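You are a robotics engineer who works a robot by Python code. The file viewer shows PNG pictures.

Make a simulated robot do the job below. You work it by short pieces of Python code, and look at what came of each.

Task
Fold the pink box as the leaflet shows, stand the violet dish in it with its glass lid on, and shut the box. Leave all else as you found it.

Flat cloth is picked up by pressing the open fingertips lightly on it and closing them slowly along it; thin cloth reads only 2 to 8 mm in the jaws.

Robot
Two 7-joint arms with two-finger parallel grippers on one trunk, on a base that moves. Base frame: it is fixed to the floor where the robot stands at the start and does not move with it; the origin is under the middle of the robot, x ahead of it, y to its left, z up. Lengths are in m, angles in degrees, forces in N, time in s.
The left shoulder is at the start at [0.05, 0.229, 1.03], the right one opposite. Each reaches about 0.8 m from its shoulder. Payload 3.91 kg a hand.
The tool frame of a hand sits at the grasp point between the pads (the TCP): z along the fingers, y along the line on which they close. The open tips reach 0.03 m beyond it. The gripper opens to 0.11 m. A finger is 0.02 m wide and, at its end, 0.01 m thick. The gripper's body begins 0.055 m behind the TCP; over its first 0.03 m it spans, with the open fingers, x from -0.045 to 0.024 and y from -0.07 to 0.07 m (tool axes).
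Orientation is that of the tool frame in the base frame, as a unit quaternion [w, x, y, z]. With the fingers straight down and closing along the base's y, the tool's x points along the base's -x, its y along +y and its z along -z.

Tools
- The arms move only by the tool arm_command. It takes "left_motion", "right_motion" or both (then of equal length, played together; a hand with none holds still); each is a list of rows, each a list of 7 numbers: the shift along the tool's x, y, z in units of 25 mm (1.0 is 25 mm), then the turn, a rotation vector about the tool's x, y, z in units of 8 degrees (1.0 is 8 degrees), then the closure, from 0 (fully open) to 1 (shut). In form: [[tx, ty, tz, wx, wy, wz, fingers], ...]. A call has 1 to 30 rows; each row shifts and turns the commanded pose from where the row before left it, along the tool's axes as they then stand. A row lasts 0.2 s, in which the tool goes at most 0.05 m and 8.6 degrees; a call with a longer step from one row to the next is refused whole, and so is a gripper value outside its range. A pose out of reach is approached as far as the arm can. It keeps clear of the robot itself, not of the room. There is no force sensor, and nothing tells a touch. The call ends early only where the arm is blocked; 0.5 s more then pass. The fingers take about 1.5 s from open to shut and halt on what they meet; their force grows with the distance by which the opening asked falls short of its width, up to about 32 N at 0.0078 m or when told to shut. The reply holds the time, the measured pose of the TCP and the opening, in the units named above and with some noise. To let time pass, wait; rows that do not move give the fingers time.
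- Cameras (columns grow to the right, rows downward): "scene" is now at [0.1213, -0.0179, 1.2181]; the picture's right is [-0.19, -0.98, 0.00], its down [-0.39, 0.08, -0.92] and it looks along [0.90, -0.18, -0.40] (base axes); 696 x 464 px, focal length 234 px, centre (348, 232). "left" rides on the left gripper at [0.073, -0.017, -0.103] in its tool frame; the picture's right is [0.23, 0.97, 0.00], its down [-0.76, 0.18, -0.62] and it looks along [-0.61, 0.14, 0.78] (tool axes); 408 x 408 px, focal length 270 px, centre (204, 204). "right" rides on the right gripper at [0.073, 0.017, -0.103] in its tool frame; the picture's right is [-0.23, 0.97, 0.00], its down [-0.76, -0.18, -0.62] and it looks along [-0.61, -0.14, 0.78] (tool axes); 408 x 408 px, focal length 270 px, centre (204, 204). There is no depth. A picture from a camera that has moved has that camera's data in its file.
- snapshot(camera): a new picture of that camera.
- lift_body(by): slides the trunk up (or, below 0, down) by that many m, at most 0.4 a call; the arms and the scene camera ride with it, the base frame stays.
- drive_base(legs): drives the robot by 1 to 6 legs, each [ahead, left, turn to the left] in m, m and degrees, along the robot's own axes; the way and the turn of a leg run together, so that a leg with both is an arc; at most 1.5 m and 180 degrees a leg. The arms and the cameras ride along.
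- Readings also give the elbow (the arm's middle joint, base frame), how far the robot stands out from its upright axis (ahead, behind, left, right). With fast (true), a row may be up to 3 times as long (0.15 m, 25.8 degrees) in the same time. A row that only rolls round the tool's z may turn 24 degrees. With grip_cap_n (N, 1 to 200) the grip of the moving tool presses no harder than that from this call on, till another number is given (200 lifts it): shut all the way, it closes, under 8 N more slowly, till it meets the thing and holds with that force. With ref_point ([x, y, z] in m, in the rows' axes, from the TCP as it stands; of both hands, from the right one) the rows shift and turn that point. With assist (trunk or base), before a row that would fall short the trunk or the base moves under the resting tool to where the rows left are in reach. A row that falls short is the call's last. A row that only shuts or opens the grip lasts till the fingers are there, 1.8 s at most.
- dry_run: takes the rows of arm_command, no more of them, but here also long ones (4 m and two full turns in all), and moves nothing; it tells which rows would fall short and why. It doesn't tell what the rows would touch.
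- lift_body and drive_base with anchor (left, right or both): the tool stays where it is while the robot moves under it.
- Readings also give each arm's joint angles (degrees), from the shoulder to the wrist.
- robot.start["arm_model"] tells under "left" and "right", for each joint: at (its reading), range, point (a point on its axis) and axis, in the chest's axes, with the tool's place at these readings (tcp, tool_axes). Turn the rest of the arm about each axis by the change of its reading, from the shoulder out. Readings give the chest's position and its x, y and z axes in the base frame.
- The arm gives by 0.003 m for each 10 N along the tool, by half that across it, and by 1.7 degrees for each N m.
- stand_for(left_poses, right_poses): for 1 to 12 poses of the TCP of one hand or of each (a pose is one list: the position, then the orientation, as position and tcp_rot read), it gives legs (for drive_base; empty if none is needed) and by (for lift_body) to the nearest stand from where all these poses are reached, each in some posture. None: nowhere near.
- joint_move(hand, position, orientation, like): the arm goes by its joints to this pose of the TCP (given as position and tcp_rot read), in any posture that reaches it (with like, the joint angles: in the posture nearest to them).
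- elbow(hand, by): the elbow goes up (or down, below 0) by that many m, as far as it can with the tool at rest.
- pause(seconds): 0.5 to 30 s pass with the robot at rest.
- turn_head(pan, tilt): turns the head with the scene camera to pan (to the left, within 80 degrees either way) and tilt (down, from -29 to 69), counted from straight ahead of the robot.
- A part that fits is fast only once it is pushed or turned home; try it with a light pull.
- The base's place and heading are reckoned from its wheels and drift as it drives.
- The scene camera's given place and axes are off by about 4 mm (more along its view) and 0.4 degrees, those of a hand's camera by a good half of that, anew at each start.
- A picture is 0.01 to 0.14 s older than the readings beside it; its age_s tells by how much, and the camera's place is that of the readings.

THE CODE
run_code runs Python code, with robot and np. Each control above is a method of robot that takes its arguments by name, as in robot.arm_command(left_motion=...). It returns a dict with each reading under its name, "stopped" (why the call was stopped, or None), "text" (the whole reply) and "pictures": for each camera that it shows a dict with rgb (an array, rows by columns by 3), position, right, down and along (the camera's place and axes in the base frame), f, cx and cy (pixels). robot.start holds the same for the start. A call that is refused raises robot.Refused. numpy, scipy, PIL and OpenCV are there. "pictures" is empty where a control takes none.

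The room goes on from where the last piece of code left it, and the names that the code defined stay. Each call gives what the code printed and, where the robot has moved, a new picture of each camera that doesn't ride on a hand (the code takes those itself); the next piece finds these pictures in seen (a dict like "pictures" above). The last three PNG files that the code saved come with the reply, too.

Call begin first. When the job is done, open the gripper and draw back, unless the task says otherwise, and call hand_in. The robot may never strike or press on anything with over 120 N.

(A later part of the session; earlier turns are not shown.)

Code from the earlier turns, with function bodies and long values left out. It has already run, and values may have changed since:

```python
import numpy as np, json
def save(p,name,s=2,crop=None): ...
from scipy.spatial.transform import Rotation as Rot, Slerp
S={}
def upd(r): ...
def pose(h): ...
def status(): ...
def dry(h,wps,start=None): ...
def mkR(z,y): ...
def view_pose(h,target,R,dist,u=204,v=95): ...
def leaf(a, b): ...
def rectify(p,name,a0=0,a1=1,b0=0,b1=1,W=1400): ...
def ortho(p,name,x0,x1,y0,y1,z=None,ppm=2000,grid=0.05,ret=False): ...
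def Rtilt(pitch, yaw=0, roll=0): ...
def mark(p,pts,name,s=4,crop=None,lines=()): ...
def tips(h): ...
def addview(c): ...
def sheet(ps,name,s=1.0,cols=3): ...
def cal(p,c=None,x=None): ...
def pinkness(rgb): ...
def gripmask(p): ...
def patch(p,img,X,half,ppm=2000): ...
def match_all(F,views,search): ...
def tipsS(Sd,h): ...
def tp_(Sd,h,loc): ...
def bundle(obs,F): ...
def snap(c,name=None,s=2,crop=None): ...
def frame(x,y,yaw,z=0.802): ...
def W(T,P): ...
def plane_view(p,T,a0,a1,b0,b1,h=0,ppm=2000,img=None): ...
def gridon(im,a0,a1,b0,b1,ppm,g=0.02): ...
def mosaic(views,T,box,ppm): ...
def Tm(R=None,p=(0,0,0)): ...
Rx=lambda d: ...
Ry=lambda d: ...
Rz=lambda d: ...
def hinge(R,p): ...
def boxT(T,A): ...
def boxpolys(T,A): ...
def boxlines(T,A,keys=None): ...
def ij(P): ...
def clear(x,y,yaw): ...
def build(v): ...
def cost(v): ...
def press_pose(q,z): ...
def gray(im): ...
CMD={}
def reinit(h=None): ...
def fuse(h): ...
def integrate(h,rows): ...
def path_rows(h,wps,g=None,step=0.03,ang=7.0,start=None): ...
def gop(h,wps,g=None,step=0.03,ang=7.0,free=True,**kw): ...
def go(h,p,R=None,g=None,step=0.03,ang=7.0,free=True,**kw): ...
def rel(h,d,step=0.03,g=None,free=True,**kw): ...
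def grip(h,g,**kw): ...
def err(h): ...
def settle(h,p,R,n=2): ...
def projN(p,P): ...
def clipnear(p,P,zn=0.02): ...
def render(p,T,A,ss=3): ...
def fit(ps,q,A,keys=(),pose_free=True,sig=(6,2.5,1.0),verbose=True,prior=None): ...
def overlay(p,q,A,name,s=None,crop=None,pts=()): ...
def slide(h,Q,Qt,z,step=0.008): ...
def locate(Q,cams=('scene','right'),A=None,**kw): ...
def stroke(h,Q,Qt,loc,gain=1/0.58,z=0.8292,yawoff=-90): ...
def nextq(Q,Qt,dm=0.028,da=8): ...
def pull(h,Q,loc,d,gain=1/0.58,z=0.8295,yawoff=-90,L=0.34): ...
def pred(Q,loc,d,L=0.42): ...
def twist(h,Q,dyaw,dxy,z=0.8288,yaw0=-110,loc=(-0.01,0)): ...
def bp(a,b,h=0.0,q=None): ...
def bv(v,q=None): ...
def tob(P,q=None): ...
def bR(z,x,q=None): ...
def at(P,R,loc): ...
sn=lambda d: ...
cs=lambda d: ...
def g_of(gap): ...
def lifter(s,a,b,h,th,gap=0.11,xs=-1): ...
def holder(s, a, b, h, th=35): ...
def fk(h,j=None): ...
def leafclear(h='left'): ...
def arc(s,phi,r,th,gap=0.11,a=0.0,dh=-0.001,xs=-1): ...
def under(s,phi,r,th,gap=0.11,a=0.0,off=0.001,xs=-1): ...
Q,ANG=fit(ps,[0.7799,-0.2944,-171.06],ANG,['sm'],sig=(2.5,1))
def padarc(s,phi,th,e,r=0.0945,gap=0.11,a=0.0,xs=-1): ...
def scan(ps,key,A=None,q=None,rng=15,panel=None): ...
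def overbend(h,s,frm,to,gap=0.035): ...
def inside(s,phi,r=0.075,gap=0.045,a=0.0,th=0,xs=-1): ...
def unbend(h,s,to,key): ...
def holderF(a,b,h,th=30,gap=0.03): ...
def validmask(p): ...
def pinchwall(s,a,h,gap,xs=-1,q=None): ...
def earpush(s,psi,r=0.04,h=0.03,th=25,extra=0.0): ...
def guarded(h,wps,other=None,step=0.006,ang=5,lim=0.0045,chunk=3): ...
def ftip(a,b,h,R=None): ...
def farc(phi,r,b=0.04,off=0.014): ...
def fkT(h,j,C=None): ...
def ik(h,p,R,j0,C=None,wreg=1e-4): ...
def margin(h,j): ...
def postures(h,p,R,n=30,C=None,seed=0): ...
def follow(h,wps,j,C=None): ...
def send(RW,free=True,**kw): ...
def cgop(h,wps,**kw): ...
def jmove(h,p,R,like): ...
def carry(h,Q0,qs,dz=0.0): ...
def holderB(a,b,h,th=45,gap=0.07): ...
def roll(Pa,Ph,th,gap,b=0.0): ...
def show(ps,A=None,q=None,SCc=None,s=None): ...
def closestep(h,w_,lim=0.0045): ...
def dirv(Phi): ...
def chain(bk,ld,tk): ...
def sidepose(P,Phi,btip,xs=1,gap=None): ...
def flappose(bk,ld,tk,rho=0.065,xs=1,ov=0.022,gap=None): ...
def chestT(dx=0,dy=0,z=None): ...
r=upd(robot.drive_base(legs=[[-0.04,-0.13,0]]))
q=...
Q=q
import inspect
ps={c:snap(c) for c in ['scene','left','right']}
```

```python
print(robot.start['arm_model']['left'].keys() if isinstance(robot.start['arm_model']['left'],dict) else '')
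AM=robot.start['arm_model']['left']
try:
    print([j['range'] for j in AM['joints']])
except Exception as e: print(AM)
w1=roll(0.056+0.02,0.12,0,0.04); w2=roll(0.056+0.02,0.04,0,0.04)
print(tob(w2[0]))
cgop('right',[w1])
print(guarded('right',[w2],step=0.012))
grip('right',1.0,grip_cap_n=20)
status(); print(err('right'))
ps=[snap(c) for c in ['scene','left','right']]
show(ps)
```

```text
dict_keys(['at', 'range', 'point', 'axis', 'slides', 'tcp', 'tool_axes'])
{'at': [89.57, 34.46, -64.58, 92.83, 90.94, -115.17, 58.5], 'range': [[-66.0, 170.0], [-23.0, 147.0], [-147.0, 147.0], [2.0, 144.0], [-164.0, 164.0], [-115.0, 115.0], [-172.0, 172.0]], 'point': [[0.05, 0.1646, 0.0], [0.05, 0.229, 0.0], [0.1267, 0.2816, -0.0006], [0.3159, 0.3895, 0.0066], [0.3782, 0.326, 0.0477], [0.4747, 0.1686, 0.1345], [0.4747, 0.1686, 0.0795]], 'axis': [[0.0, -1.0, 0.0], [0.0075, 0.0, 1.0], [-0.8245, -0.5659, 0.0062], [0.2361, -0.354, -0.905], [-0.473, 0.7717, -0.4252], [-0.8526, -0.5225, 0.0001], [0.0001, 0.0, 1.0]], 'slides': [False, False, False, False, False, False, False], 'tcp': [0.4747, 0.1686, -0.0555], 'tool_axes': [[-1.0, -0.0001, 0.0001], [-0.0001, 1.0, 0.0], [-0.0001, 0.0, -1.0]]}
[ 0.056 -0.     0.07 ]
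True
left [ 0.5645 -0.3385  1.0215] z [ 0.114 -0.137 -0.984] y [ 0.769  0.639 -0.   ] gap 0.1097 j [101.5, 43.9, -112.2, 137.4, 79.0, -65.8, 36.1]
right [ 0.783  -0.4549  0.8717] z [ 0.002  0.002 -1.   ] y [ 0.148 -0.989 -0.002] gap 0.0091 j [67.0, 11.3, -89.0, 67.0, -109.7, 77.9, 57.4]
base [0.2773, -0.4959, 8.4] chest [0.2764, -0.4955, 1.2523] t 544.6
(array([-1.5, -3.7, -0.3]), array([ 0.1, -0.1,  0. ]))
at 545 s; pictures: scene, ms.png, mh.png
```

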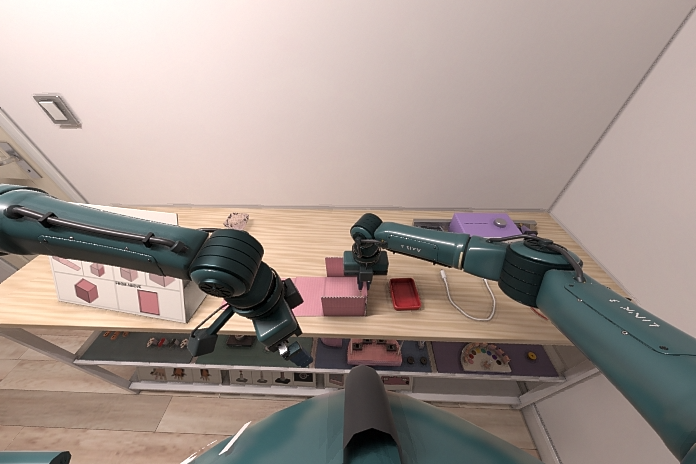

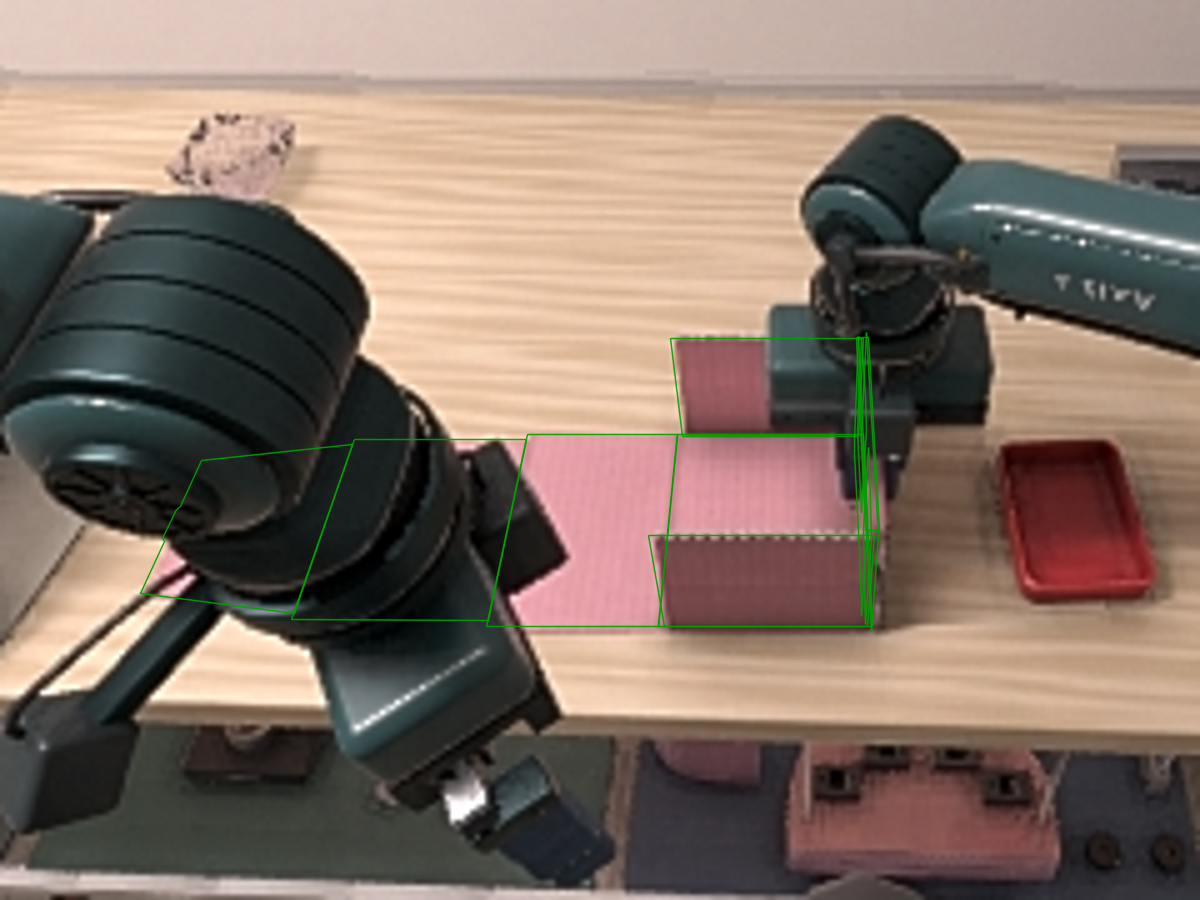

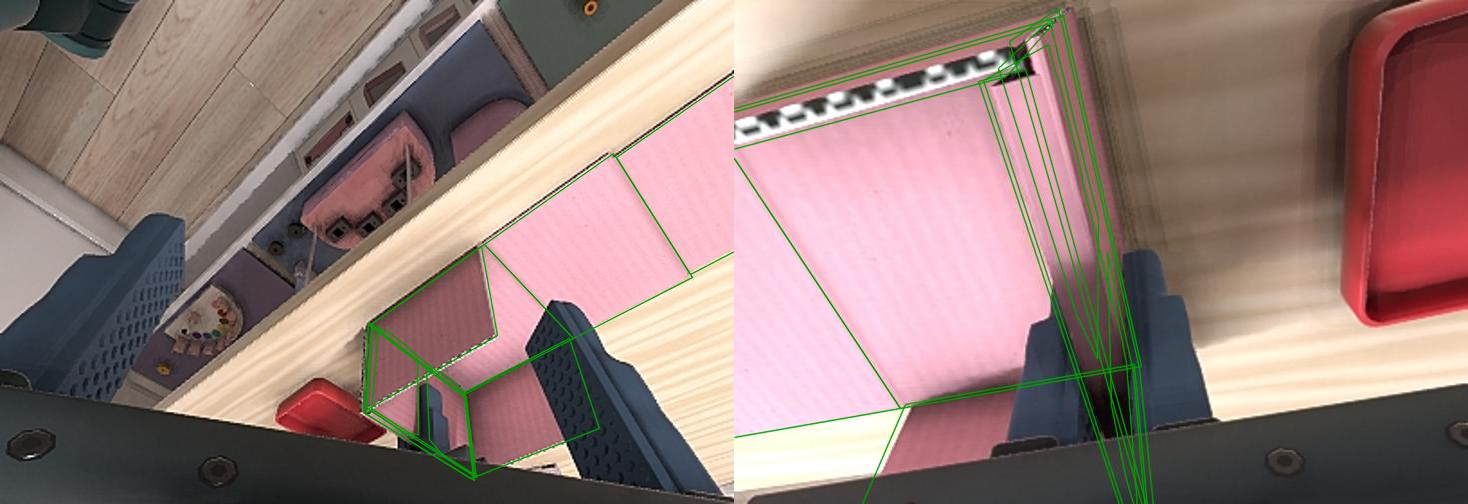

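```python
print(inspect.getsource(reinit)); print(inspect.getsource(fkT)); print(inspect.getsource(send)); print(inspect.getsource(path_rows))
Qh,_=fit(ps,Q,ANG)
print(tob(pose('right')[0]),tob(pose('right')[0],Qh))
w0=sidepose((-0.31,0.11),12,-0.13,xs=-1)
print(w0)
path=[sidepose((-0.31,0.11),12,-0.03,xs=-1)]+[flappose(bk,ld,tk,xs=-1) for bk,ld,tk in [(5,25,0),(20,40,0),(40,40,10),(60,40,20),(80,40,20),(92,40,20),(70,40,60),(50,40,90),(50,40,115)]]
for m,j,el in postures('left',*w0,n=24)[:14]:
    mm,me,j2=follow('left',path,j)
    print(round(m),np.round(j),np.round(el,2),'| path',round(mm),round(me,4),np.round(j2))
```

```text
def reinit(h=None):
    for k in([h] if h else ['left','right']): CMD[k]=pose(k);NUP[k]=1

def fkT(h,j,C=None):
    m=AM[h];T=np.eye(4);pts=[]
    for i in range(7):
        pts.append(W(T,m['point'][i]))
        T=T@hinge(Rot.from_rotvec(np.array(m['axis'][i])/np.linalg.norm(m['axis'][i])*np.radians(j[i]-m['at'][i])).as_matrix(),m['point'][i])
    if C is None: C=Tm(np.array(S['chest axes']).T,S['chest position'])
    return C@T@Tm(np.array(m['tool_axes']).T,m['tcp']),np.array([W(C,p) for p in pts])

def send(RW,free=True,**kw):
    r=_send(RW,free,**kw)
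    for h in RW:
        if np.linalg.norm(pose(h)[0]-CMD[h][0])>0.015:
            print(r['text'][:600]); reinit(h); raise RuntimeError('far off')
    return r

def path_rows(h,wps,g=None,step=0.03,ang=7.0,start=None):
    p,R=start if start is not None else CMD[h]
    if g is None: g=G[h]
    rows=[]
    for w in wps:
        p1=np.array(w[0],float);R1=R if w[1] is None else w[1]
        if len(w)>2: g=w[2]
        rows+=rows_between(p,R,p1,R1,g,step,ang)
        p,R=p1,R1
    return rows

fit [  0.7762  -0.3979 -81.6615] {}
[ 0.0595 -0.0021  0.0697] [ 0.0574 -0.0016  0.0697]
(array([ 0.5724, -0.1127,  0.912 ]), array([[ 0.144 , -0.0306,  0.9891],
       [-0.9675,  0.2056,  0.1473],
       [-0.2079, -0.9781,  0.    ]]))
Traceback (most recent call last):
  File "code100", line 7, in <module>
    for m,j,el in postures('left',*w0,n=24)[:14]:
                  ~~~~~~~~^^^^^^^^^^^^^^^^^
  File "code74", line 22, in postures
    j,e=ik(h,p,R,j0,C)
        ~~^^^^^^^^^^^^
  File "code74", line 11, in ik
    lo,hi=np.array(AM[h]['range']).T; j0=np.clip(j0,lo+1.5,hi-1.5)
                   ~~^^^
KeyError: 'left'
at 545 s; pictures: none, as the robot has not moved
```

```python
AM=robot.start['arm_model']
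for m,j,el in postures('left',*w0,n=24)[:16]:
    mm,me,j2=follow('left',path,j)
    print(round(m),np.round(j),np.round(el,2),'| path',round(mm),round(me,4),np.round(j2))
```

```text
32 [-23.  64. -40. 112.  92.  60.  34.] [0.21 0.   1.11] | path 1 0.0001 [  68.   21. -129.  108.  149.  104. -171.]
32 [-32.  57. -27. 112.  86.  51.  34.] [ 0.18 -0.02  1.09] | path 1 0.0001 [  68.   21. -129.  108.  149.  104. -171.]
32 [-28.  61. -33. 112.  89.  56.  33.] [ 0.19 -0.01  1.1 ] | path 1 0.0001 [  68.   21. -129.  108.  149.  104. -171.]
32 [-18.  66. -47. 112.  94.  63.  34.] [0.22 0.01 1.12] | path 1 0.0001 [  68.   21. -129.  108.  149.  104. -171.]
32 [-20.  66. -45. 112.  93.  62.  34.] [0.22 0.01 1.11] | path 1 0.0001 [  68.   21. -129.  108.  149.  104. -171.]
32 [ -4.  70. -65. 112.  97.  69.  34.] [0.25 0.02 1.13] | path 1 0.0001 [  68.   21. -129.  108.  149.  104. -171.]
32 [ -3.  70. -65. 112.  98.  70.  34.] [0.25 0.02 1.13] | path 1 0.0001 [  68.   21. -129.  108.  149.  104. -171.]
32 [ 20.  71. -93. 112. 102.  77.  36.] [0.29 0.03 1.14] | path 1 0.0001 [  68.   21. -129.  108.  149.  104. -171.]
32 [  27.   71. -100.  112.  104.   80.   36.] [0.3  0.03 1.14] | path 4 0.0001 [  71.   19. -132.  108.  152.  106. -168.]
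32 [ 18.  71. -90. 112. 102.  77.  36.] [0.29 0.03 1.14] | path 1 0.0001 [  68.   21. -129.  108.  149.  104. -171.]
28 [  19.   71.  -92.  112.  -78.  -77. -144.] [0.29 0.03 1.14] | path 1 0.8372 [  89.   -5. -146.  109. -163.  112. -143.]
28 [-38.  10.  13. 112. -16.  16. 110.] [ 0.11 -0.23  1.  ] | path 17 0.0001 [  2.  20. -50. 108. -72. -52. -30.]
27 [   5.   71.  -75.  112.  -81.  -73. -145.] [0.27 0.02 1.13] | path 1 0.8372 [  89.   -5. -146.  109. -163.  112. -143.]
27 [   2.   71.  -71.  112.  -81.  -71. -145.] [0.26 0.02 1.13] | path 1 0.8372 [  89.   -5. -146.  109. -163.  112. -143.]
26 [-40.  15.  10. 112.   7.  16.  89.] [ 0.11 -0.2   1.01] | path 13 0.0 [ -4.  15. -42. 108. -76. -44. -33.]
26 [  -3.   70.  -66.  112.  -82.  -70. -146.] [0.25 0.02 1.13] | path 1 0.8372 [  89.   -5. -146.  109. -163.  112. -143.]
at 545 s; pictures: none, as the robot has not moved
```

```python
wS=sidepose((-0.24,0.17),30,-0.17,xs=-1)
jS,e=ik('left',*wS,np.array([-38,10,13,112,-16,16,90.]))
print(wS[0],np.round(jS),e)
j0=np.array(S['left_joint angles'])
for t in np.linspace(0,1,11):
    T,pts=fkT('left',j0+(jS-j0)*t)
    print(round(t,1),'tip',W(T,(0,0,0.03)),'cam',W(T,(0.08,-0.017,-0.1)),'wrist',pts[5],'elbow',pts[3])
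```

```text
[ 0.5431 -0.1878  0.972 ] [-50.   2.   7. 131. -20.  10.  86.] 2.0187634083985813e-05
0.0 tip [ 0.5674 -0.3437  0.9931] cam [ 0.4892 -0.276   1.1067] wrist [ 0.5426 -0.313   1.2096] elbow [ 0.4933 -0.0281  1.292 ]
0.1 tip [ 0.5679 -0.4354  0.9987] cam [ 0.4882 -0.3348  1.0831] wrist [ 0.5354 -0.3416  1.195 ] elbow [ 0.5133 -0.0442  1.2329]
0.2 tip [ 0.5647 -0.5157  1.0314] cam [ 0.4828 -0.3941  1.0773] wrist [ 0.5284 -0.363   1.1856] elbow [ 0.5159 -0.0632  1.168 ]
0.3 tip [ 0.571  -0.5685  1.0847] cam [ 0.4809 -0.4442  1.0887] wrist [ 0.5245 -0.375   1.1787] elbow [ 0.4998 -0.0852  1.1029]
0.4 tip [ 0.5949 -0.5827  1.1415] cam [ 0.4894 -0.4758  1.1095] wrist [ 0.5247 -0.3761  1.1697] elbow [ 0.465  -0.1099  1.0434]
0.5 tip [ 0.6339 -0.5563  1.1808] cam [ 0.5099 -0.4835  1.1268] wrist [ 0.5268 -0.3661  1.1534] elbow [ 0.4137 -0.137   0.995 ]
0.6 tip [ 0.6746 -0.4959  1.1872] cam [ 0.5361 -0.467   1.1274] wrist [ 0.5257 -0.3459  1.1263] elbow [ 0.3494 -0.1658  0.9624]
0.7 tip [ 0.6989 -0.4148  1.1571] cam [ 0.5556 -0.4308  1.1041] wrist [ 0.5139 -0.3178  1.0881] elbow [ 0.2769 -0.1956  0.9492]
0.8 tip [ 0.692  -0.3279  1.1   ] cam [ 0.5545 -0.3824  1.0586] wrist [ 0.4839 -0.2846  1.0431] elbow [ 0.202  -0.2255  0.9573]
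0.9 tip [ 0.6486 -0.2481  1.0327] cam [ 0.5225 -0.3298  1.001 ] wrist [ 0.431  -0.2497  1.0004] elbow [ 0.1307 -0.2549  0.9871]
1.0 tip [ 0.5728 -0.1834  0.972 ] cam [ 0.4557 -0.2795  0.9467] wrist [ 0.3552 -0.2158  0.972 ] elbow [ 0.0694 -0.2828  1.0369]
at 545 s; pictures: none, as the robot has not moved
```

```python
Q=Qh.copy(); Q[1]-=0.001
reinit('right')
wS=sidepose((-0.27,0.19),15,-0.125,xs=-1)
print(wS[0])
print(dry('left',[wS]))
p0,R0=CMD['left']
from scipy.spatial.transform import Slerp
sl=Slerp([0,1],Rot.from_matrix([R0,wS[1]]))
j=np.array(S['left_joint angles'])
for t in np.linspace(0,1,9):
    p=p0+(wS[0]-p0)*t;R=sl(t).as_matrix(); j,e=ik('left',p,R,j);T,pts=fkT('left',j)
    print(round(t,2),np.round(j),'tip',W(T,(0,0,0.03)),'cam',W(T,(0.08,-0.017,-0.1)),'wrist',pts[5],'el',pts[3])
```

```text
[ 0.5837 -0.1542  0.992 ]
left hand would fall short: row 4, 5, 6, 8 (row 4: joint 4 at its end (1 is at the shoulder); short by 0.01 m and 8.0 degrees; another posture of the arm reaches the last pose; with assist the robot looks for a place from which the rows are in reach)
0.0 [ 101.   44. -112.  137.   79.  -66.   36.] tip [ 0.5679 -0.3426  0.992 ] cam [ 0.4898 -0.2753  1.1058] wrist [ 0.5431 -0.3126  1.2085] el [ 0.4933 -0.0281  1.2916]
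0.12 [  97.   59. -113.  143.   66.  -57.   43.] tip [ 0.5745 -0.3242  0.9901] cam [ 0.4718 -0.2551  1.081 ] wrist [ 0.5187 -0.2602  1.1931] el [0.4287 0.0171 1.2663]
0.25 [  92.   72. -115.  143.   57.  -43.   47.] tip [ 0.5879 -0.3032  0.9867] cam [ 0.466  -0.2392  1.0548] wrist [ 0.5022 -0.2122  1.1677] el [0.3614 0.0412 1.2473]
0.38 [  84.   83. -117.  143.   37.  -28.   62.] tip [ 0.5956 -0.2802  0.9854] cam [ 0.4564 -0.2314  1.028 ] wrist [ 0.4726 -0.1758  1.1349] el [0.301  0.0485 1.2378]
0.5 [  76.   89. -119.  143.  -12.  -21.  110.] tip [ 0.5983 -0.258   0.9887] cam [ 0.4477 -0.236   1.0089] wrist [ 0.4382 -0.1604  1.1037] el [0.2671 0.0476 1.2372]
0.62 [  71.   89. -124.  141.  -53.  -32.  155.] tip [ 0.6023 -0.234   0.992 ] cam [ 0.449  -0.2431  0.9963] wrist [ 0.4133 -0.1558  1.0731] el [0.2618 0.047  1.2352]
0.75 [-38.  80. -19. 137. -68. -38. 171.] tip [ 0.6075 -0.2072  0.9928] cam [ 0.4596 -0.2481  0.9869] wrist [ 0.3986 -0.1578  1.0408] el [0.2256 0.0358 1.1924]
0.88 [-46.  46.  -2. 134. -75. -21. 171.] tip [ 0.6112 -0.1789  0.993 ] cam [ 0.4758 -0.2508  0.9841] wrist [ 0.3924 -0.1672  1.0131] el [ 0.1216 -0.0605  1.0883]
1.0 [-41.  12.   9. 131. -82.  -1. 171.] tip [ 0.6134 -0.1499  0.992 ] cam [ 0.4966 -0.2495  0.9878] wrist [ 0.3958 -0.1818  0.9921] el [ 0.0988 -0.2244  1.0121]
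at 545 s; pictures: scene
```

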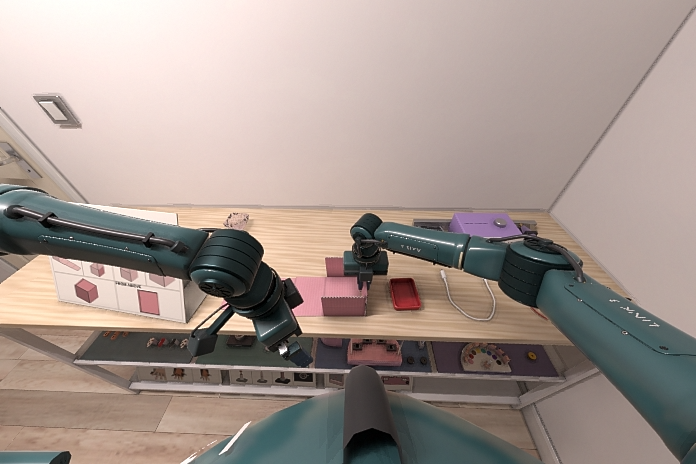

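```python
wA=(np.array([0.66,-0.24,1.0]),sl(0.4).as_matrix())
wB=sidepose((-0.25,0.19),15,-0.02,xs=-1)
print(wB[0]); t=dry('left',[wA,wB]); print(t)
if t.startswith('every'):
    gop('left',[wA,wB]); status(); print(S['left_elbow'])
```

```text
[ 0.6905 -0.1588  0.992 ]
every row is in reach
left [ 0.6919 -0.158   0.9932] z [ 0.99   0.144 -0.002] y [-0.039  0.254 -0.966] gap 0.1097 j [-10.4, 46.7, -25.6, 119.5, -60.8, -38.2, 172.2]
right [ 0.7831 -0.455   0.8717] z [ 0.002  0.002 -1.   ] y [ 0.148 -0.989 -0.002] gap 0.0091 j [67.0, 11.3, -89.0, 66.9, -109.7, 77.9, 57.4]
base [0.2773, -0.4959, 8.4] chest [0.2764, -0.4955, 1.2524] t 549.5
[0.2391, -0.0452, 1.0371]
at 549 s; pictures: scene
```

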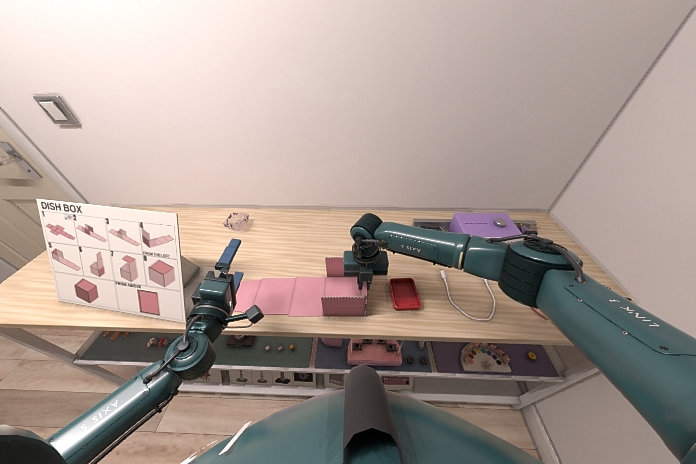

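```python
wS=sidepose((-0.28,0.13),22,-0.10,xs=-1,gap=0.06)
cgop('left',[wS]); status()
PR0=(CMD['right'][0].copy(),CMD['right'][1].copy())
def tiltT(th,dz=0.0):
    F=frame(*Q); L=hinge(Ry(th),(0.0607,0,-0.002)); L[2,3]+=dz
    return F@L
def tiltpose(th,dz=0.0):
    D=tiltT(th,dz)@np.linalg.inv(frame(*Q)); return W(D,PR0[0]),D[:3,:3]@PR0[1]
wps=[tiltpose(0,0.003)]+[tiltpose(t,0.003) for t in (7,14,21,28)]
print(dry('right',wps))
cgop('right',wps,step=0.008,ang=3)
status()
ps=[snap(c) for c in ['scene','left','right']]
save(ps['scene'] if isinstance(ps,dict) else ps[0],'s.png',4,(160,180,460,380)); save(ps[1],'l.png',2)
```

```text
left [ 0.6064 -0.1428  0.9297] z [0.989 0.148 0.002] y [-0.053  0.366 -0.929] gap 0.0593 j [-33.0, 1.8, 12.8, 116.1, -52.4, 12.1, 128.4]
right [ 0.7832 -0.4547  0.8717] z [ 0.002  0.002 -1.   ] y [ 0.148 -0.989 -0.002] gap 0.0091 j [67.0, 11.3, -89.0, 66.9, -109.7, 78.0, 57.4]
base [0.2773, -0.4959, 8.4] chest [0.2764, -0.4955, 1.252] t 552.3
every row is in reach
left [ 0.6066 -0.1428  0.9297] z [0.989 0.148 0.002] y [-0.053  0.366 -0.929] gap 0.0593 j [-33.0, 1.8, 12.8, 116.1, -52.4, 12.1, 128.4]
right [ 0.7894 -0.4866  0.8689] z [-0.063  0.464 -0.883] y [ 0.128 -0.874 -0.469] gap 0.0091 j [56.9, 27.3, -76.6, 74.3, -95.7, 60.4, 38.5]
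base [0.2773, -0.4959, 8.4] chest [0.2765, -0.4955, 1.252] t 555.3
at 555 s; pictures: scene, s.png, l.png
```

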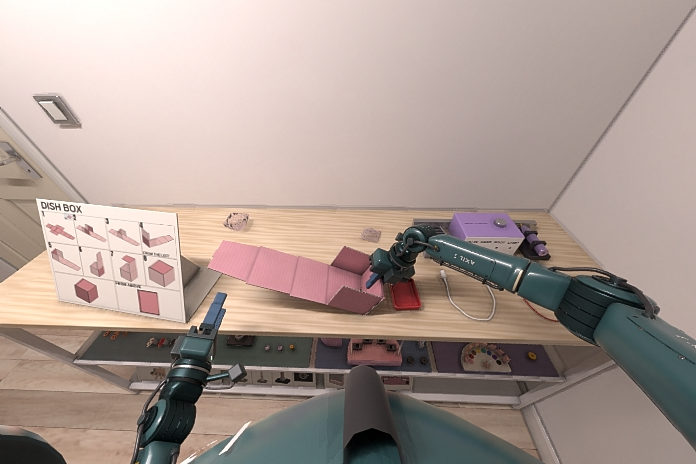

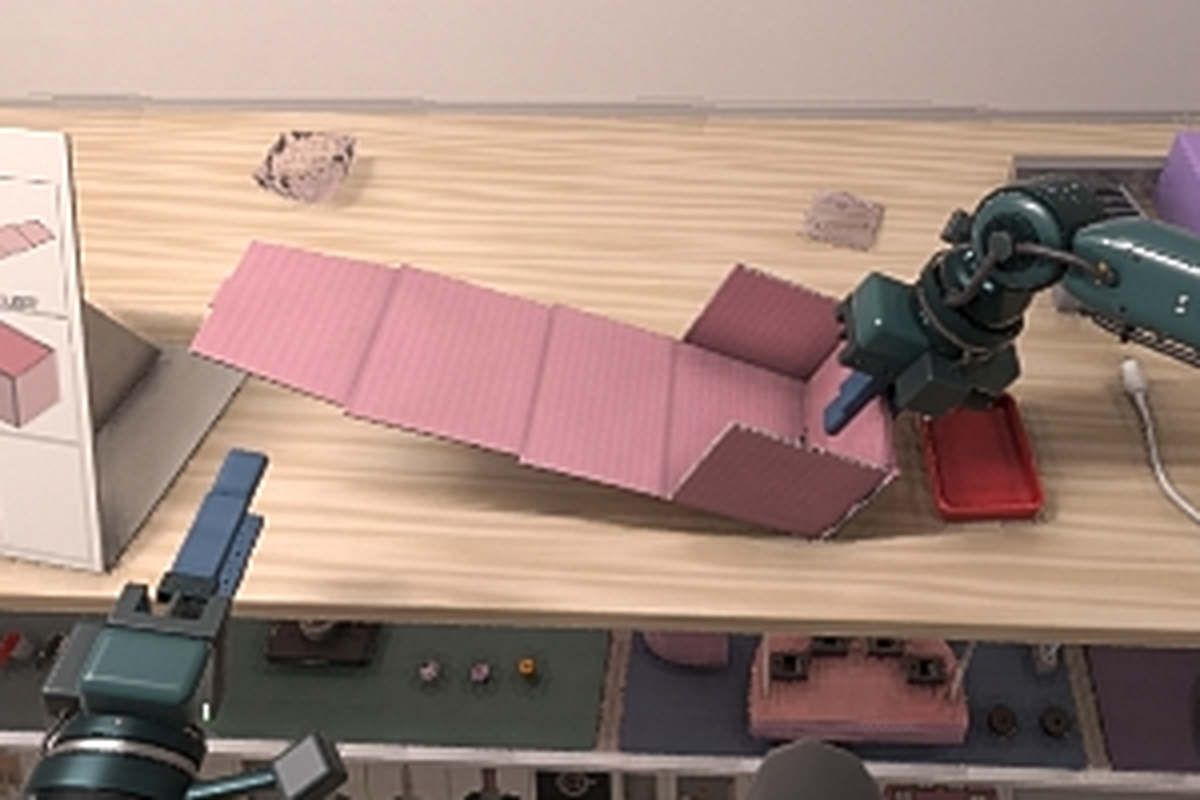

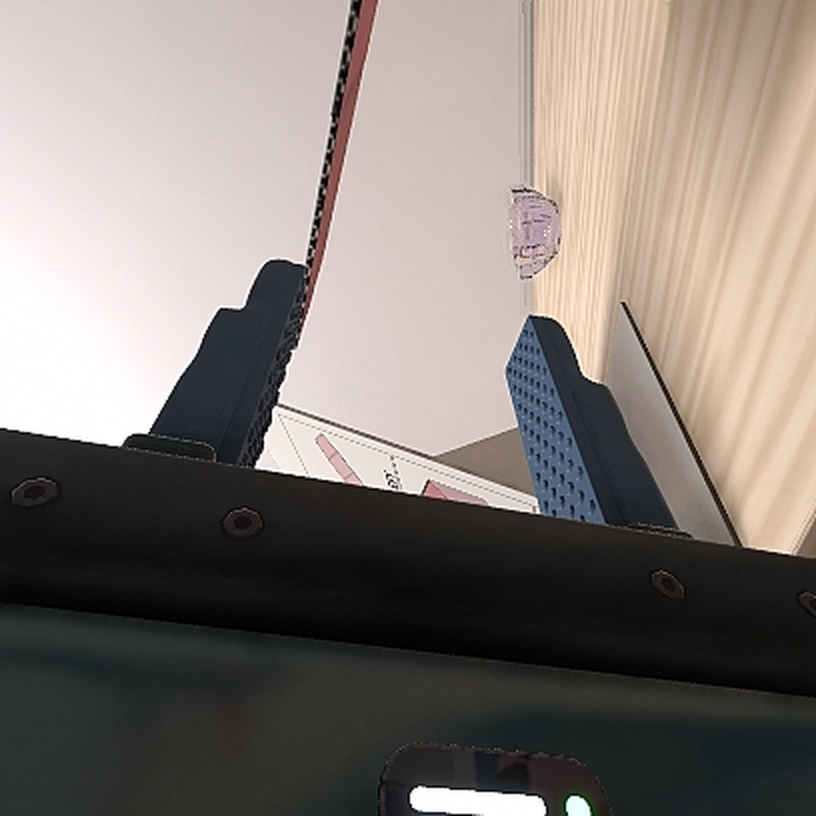

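```python
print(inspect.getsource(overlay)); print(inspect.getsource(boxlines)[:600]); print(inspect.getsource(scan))
_frame=frame
def withT(T,f,*a,**k):
    global frame
    frame=lambda *x,**y: T
    try: return f(*a,**k)
    finally: frame=_frame
Tt=tiltT(28,0.003)
A=dict(ANG); A.update(back=-4,lid=0,tuck=0)
_,A=withT(Tt,fit,ps[:2],Q,A,keys=('back',),pose_free=False)
withT(Tt,show,ps[:2],A,None,(160,180,460,380))
```

```text
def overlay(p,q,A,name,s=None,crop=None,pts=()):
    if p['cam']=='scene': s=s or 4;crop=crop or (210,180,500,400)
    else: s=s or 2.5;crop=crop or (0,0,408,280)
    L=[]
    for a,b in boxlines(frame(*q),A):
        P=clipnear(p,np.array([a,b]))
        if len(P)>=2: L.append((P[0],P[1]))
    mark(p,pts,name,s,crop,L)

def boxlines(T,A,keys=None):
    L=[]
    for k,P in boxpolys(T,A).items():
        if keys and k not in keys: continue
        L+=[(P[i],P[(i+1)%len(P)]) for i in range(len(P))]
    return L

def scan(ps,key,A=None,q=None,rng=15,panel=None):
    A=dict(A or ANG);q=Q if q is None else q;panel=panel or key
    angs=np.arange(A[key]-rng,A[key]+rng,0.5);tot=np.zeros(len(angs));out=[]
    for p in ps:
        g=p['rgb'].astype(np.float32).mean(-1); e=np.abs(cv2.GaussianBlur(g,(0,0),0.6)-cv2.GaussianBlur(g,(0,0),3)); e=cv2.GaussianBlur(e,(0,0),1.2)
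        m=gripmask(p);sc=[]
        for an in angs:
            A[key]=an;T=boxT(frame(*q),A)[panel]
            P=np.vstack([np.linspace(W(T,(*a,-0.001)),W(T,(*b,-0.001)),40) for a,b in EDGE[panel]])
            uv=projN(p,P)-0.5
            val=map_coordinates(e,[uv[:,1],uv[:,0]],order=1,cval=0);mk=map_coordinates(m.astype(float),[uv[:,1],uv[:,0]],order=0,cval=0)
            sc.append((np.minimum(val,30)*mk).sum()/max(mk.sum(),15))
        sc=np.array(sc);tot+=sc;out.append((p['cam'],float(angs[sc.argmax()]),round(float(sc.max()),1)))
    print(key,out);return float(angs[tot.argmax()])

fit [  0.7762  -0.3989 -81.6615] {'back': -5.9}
at 555 s; pictures: ms.png, mh.png
```

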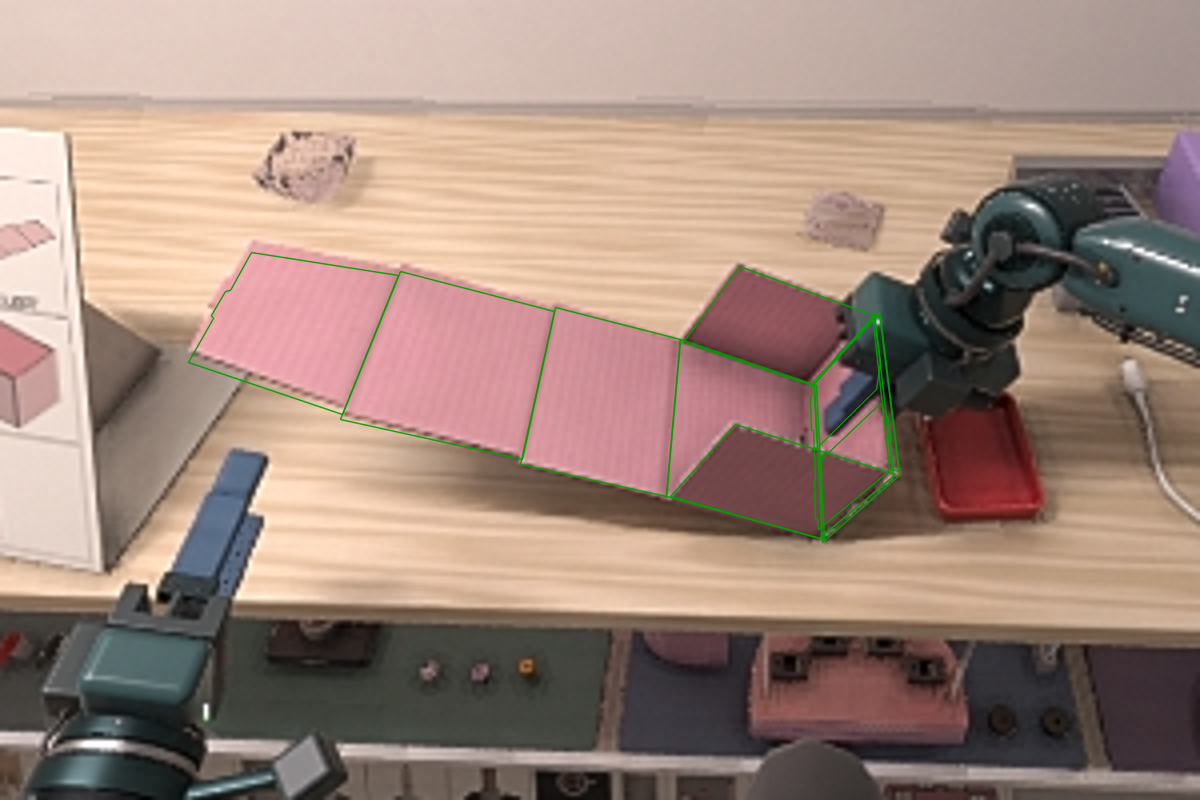

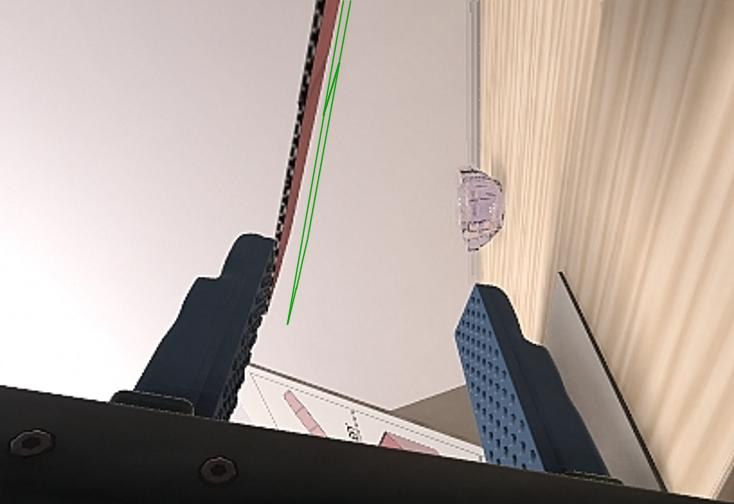

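```python
P=(-0.285,0.148)
w1=sidepose(P,28,-0.10,xs=-1,gap=0.06); w2=sidepose(P,28,-0.028,xs=-1,gap=0.06)
cgop('left',[w1]); cgop('left',[w2],step=0.015)
p1=snap('left')
cgop('right',[tiltpose(t,0.003) for t in (21,14,7,0)]+[tiltpose(0,0.0)],step=0.008,ang=3,free=False)
status(); print(err('right'))
ps=[snap(c) for c in ['scene','left','right']]
A=dict(ANG); A.update(back=26,lid=2,tuck=0)
SCB=(160,180,460,380)
show(ps,A)
```

```text
left [ 0.6776 -0.1254  0.9508] z [0.99  0.143 0.003] y [-0.065  0.468 -0.881] gap 0.0597 j [-21.1, 15.4, 4.3, 111.7, -51.2, -1.7, 128.9]
right [ 0.7834 -0.4537  0.8721] z [ 0.002  0.002 -1.   ] y [ 0.148 -0.989 -0.002] gap 0.0091 j [66.9, 11.3, -89.0, 66.8, -109.7, 78.0, 57.3]
base [0.2773, -0.4959, 8.4] chest [0.2761, -0.4957, 1.2521] t 560.3
(array([0.4, 1.2, 0.4]), array([-0.,  0., -0.]))
at 560 s; pictures: scene, ms.png, mh.png
```

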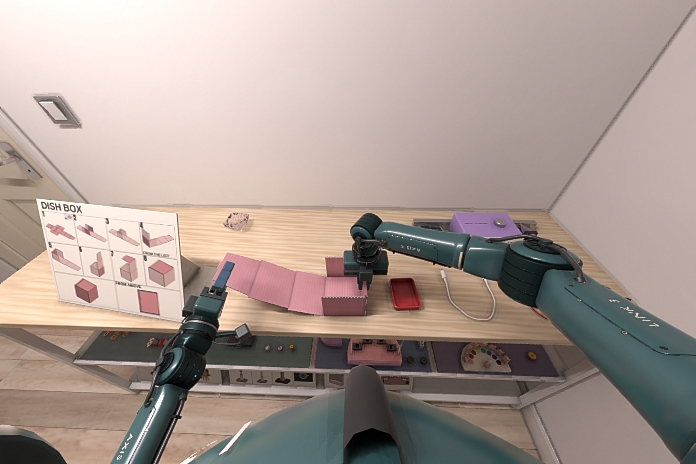

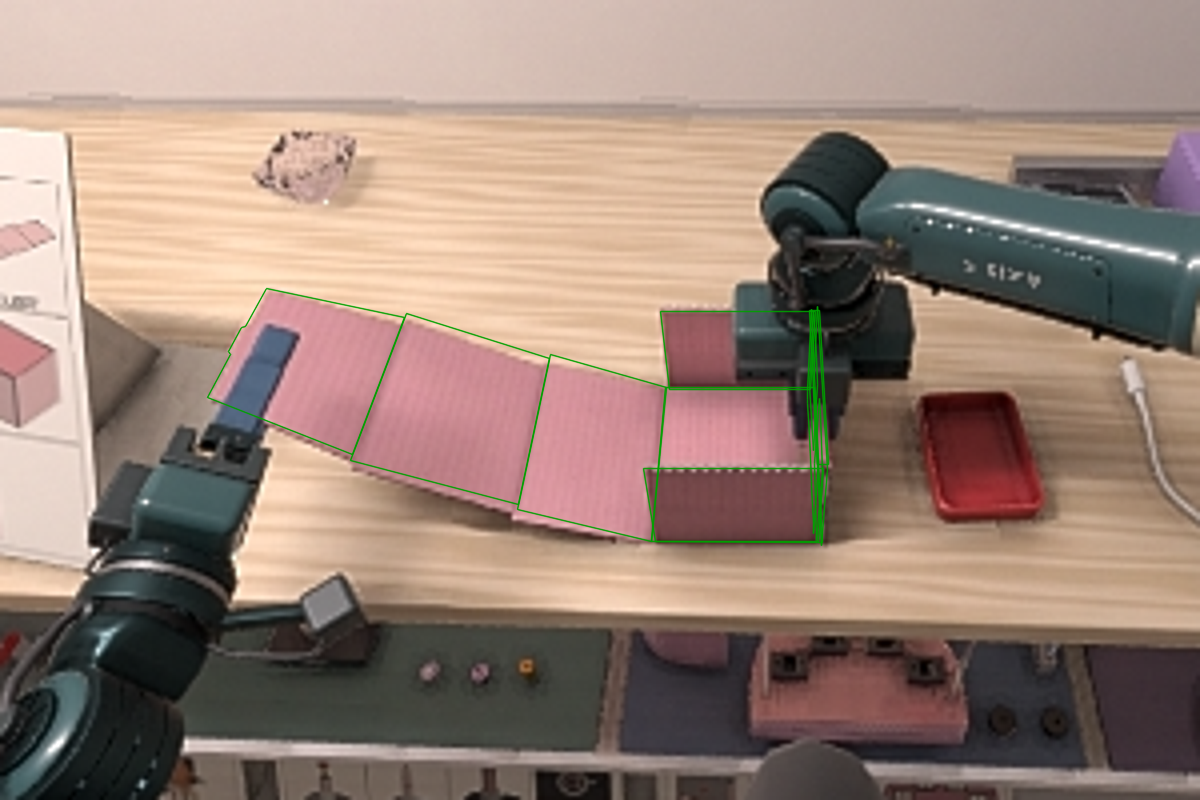

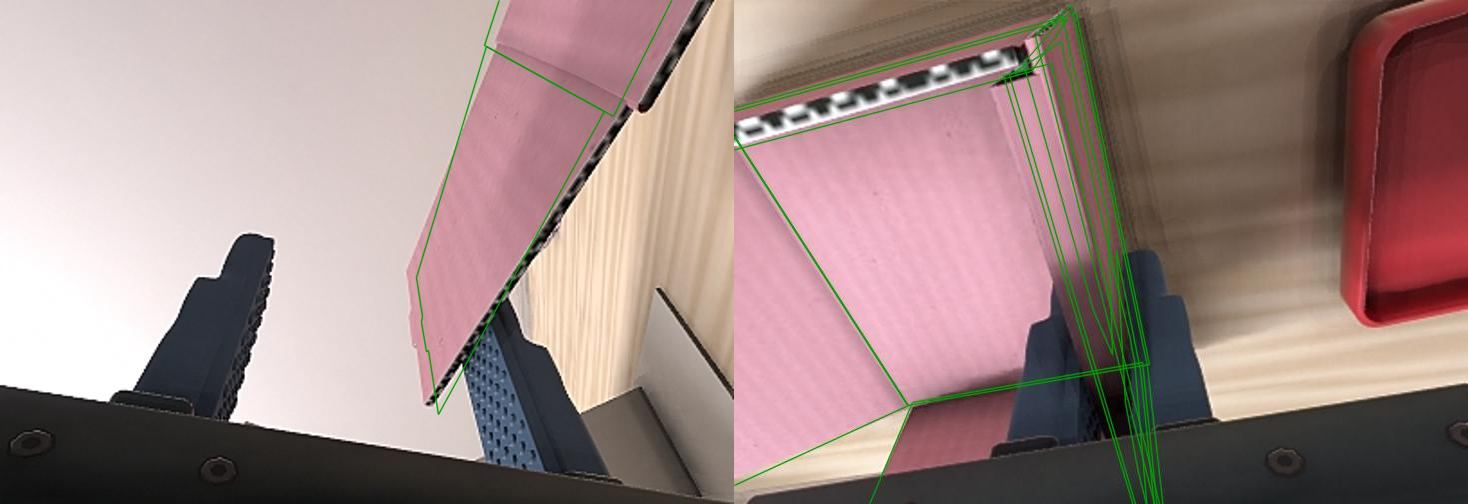

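```python
_,A=fit(ps,Q,A,keys=('back','lid','tuck'),pose_free=False)
w=flappose(27,12,4,rho=0.065,xs=-1,gap=0.06)
print(tob(w[0]))
cgop('left',[w],step=0.008,ang=3)
for gp in (0.04,0.02,0.01): grip('left',g_of(gp))
grip('left',1.0,grip_cap_n=25)
status()
ps=[snap(c) for c in ['scene','left','right']]
A.update(back=27,lid=12,tuck=4)
_,A=fit(ps,Q,A,keys=('back','lid','tuck'),pose_free=False)
show(ps,A)
```

```text
fit [  0.7762  -0.3989 -81.6615] {'back': 19.8, 'lid': 12.1, 'tuck': 1.2}
[-0.2784 -0.0575  0.1565]
left [ 0.6799 -0.1322  0.9587] z [0.989 0.146 0.001] y [-0.099  0.676 -0.73 ] gap 0.0017 j [-21.2, 17.9, 1.5, 113.5, -56.7, -5.9, 120.7]
right [ 0.7834 -0.4534  0.872 ] z [ 0.002  0.    -1.   ] y [ 0.148 -0.989  0.   ] gap 0.0091 j [67.0, 11.2, -89.0, 66.8, -109.8, 78.1, 57.4]
base [0.2773, -0.4959, 8.4] chest [0.2762, -0.4955, 1.252] t 564.5
fit [  0.7762  -0.3989 -81.6615] {'back': 26.3, 'lid': 14.1, 'tuck': 2.3}
at 565 s; pictures: scene, ms.png, mh.png
```

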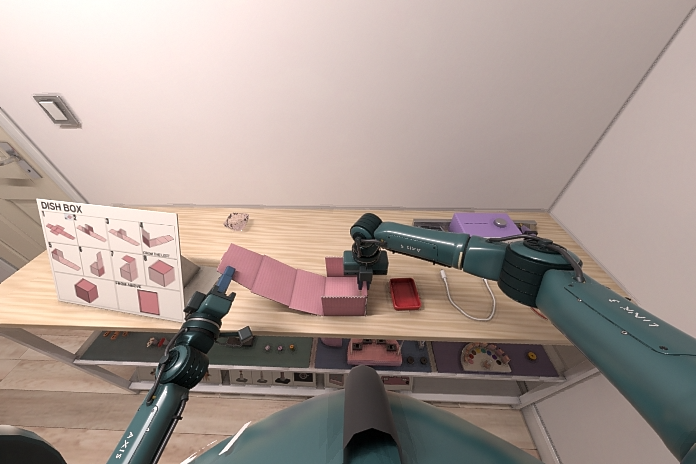

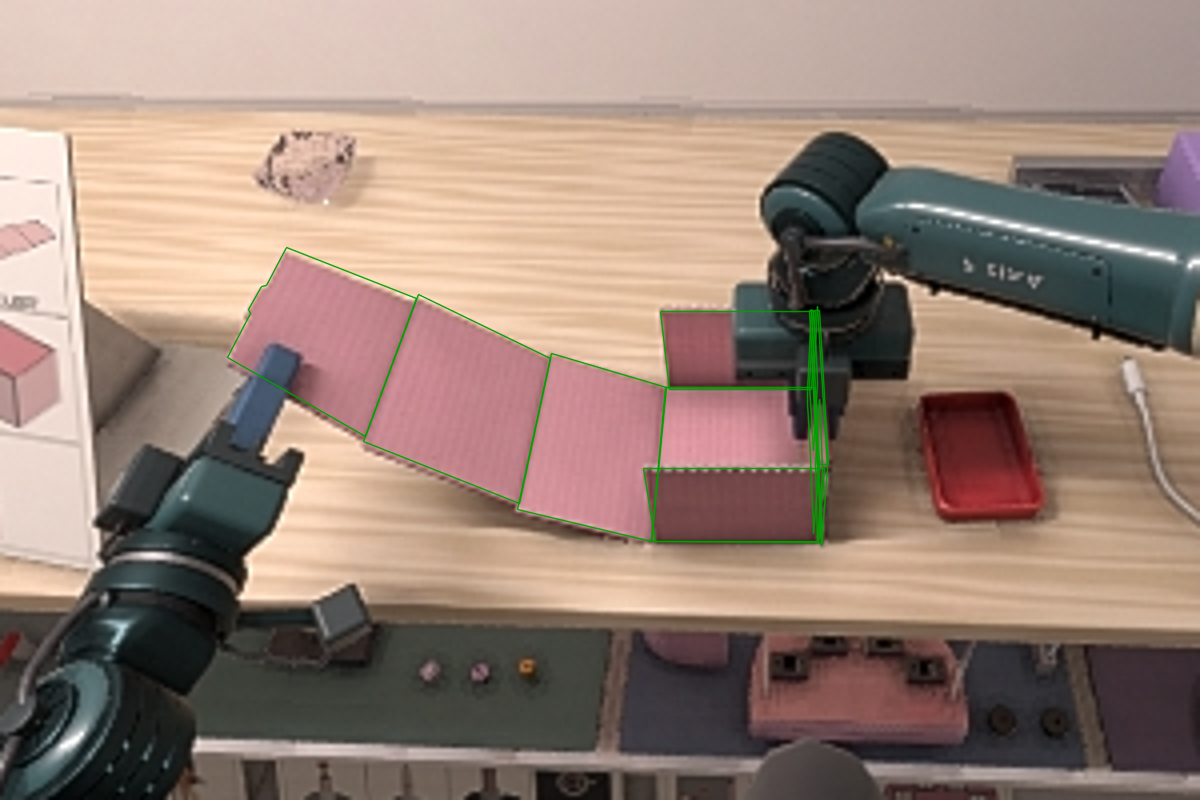

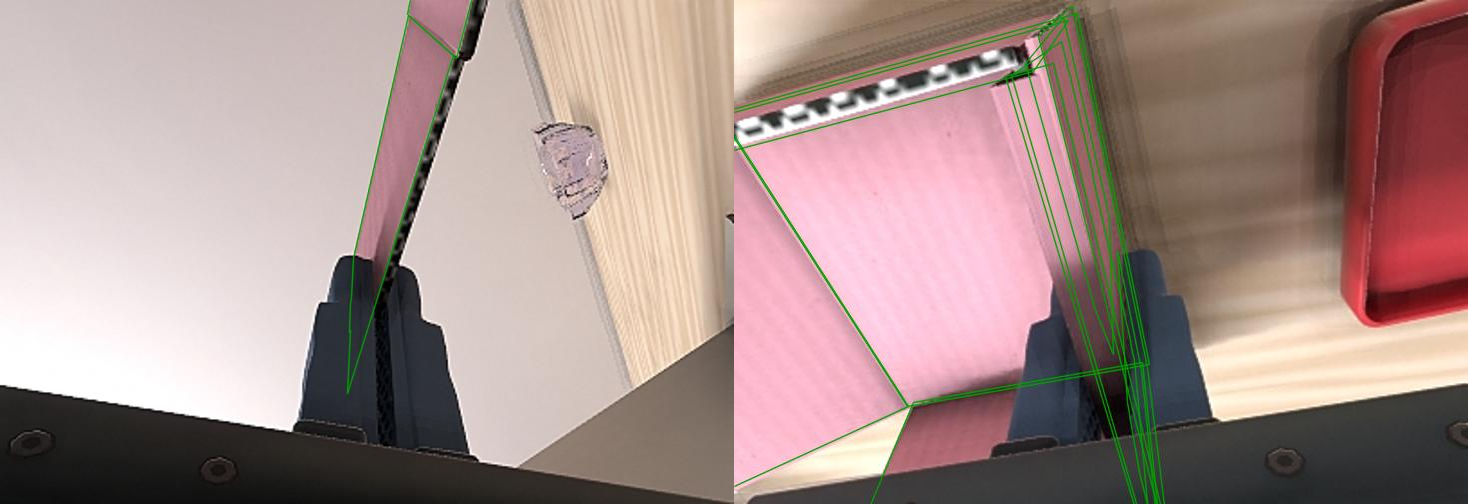

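```python
def fpath(keys,n=None,dstep=6,**kw):
    out=[]
    for a,b in zip(keys[:-1],keys[1:]):
        a=np.array(a,float);b=np.array(b,float)
        m=n or max(1,int(np.ceil(max(np.abs(b-a).max(),abs((b-a)[:3].sum()))/dstep)))
        for i in range(1,m+1): out.append(flappose(*(a+(b-a)*i/m),xs=-1,**kw))
    return out
wps=fpath([(27,12,4),(30,22,2),(78,22,-3)])
cgop('left',wps,step=0.02,ang=6,free=False)
print(err('left'),err('right'))
ps=[snap(c) for c in ['scene','left']]
A.update(back=78,lid=22,tuck=-3)
_,A1=fit(ps,Q,A,keys=('back','lid','tuck'),pose_free=False)
SCB=(160,140,460,380)
show(ps,A1)
cgop('left',fpath([(78,22,-3),(42,16,0)]),step=0.02,ang=6,free=False)
grip('left',g_of(0.07))
p=snap('scene'); p2=snap('left')
A.update(back=38,lid=0,tuck=0)
_,A=fit([p,p2],Q,A,keys=('back','lid','tuck'),pose_free=False)
overlay(p,Q,A,'s.png',4,SCB)
status()
```

```text
(array([ 0.5, -2.3,  0.9]), array([ 0.2, -0.1,  0.1])) (array([0.1, 1.6, 0.6]), array([-0.2, -0.2,  0.1]))
fit [  0.7762  -0.3989 -81.6615] {'back': 80.3, 'lid': 20.6, 'tuck': -8.8}
fit [  0.7762  -0.3989 -81.6615] {'back': 49.0, 'lid': -7.4, 'tuck': 6.6}
left [ 0.6854 -0.1888  1.0151] z [0.989 0.147 0.   ] y [-0.124  0.838 -0.532] gap 0.07 j [-15.7, 31.3, -16.2, 124.9, -51.8, -31.1, 106.0]
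right [ 0.7832 -0.4533  0.8721] z [ 0.002 -0.002 -1.   ] y [ 0.15  -0.989  0.002] gap 0.0091 j [66.9, 11.1, -89.1, 66.7, -109.8, 78.0, 57.3]
base [0.2773, -0.4959, 8.4] chest [0.2757, -0.4957, 1.253] t 573.3
at 573 s; pictures: scene, ms.png, mh.png, s.png
```

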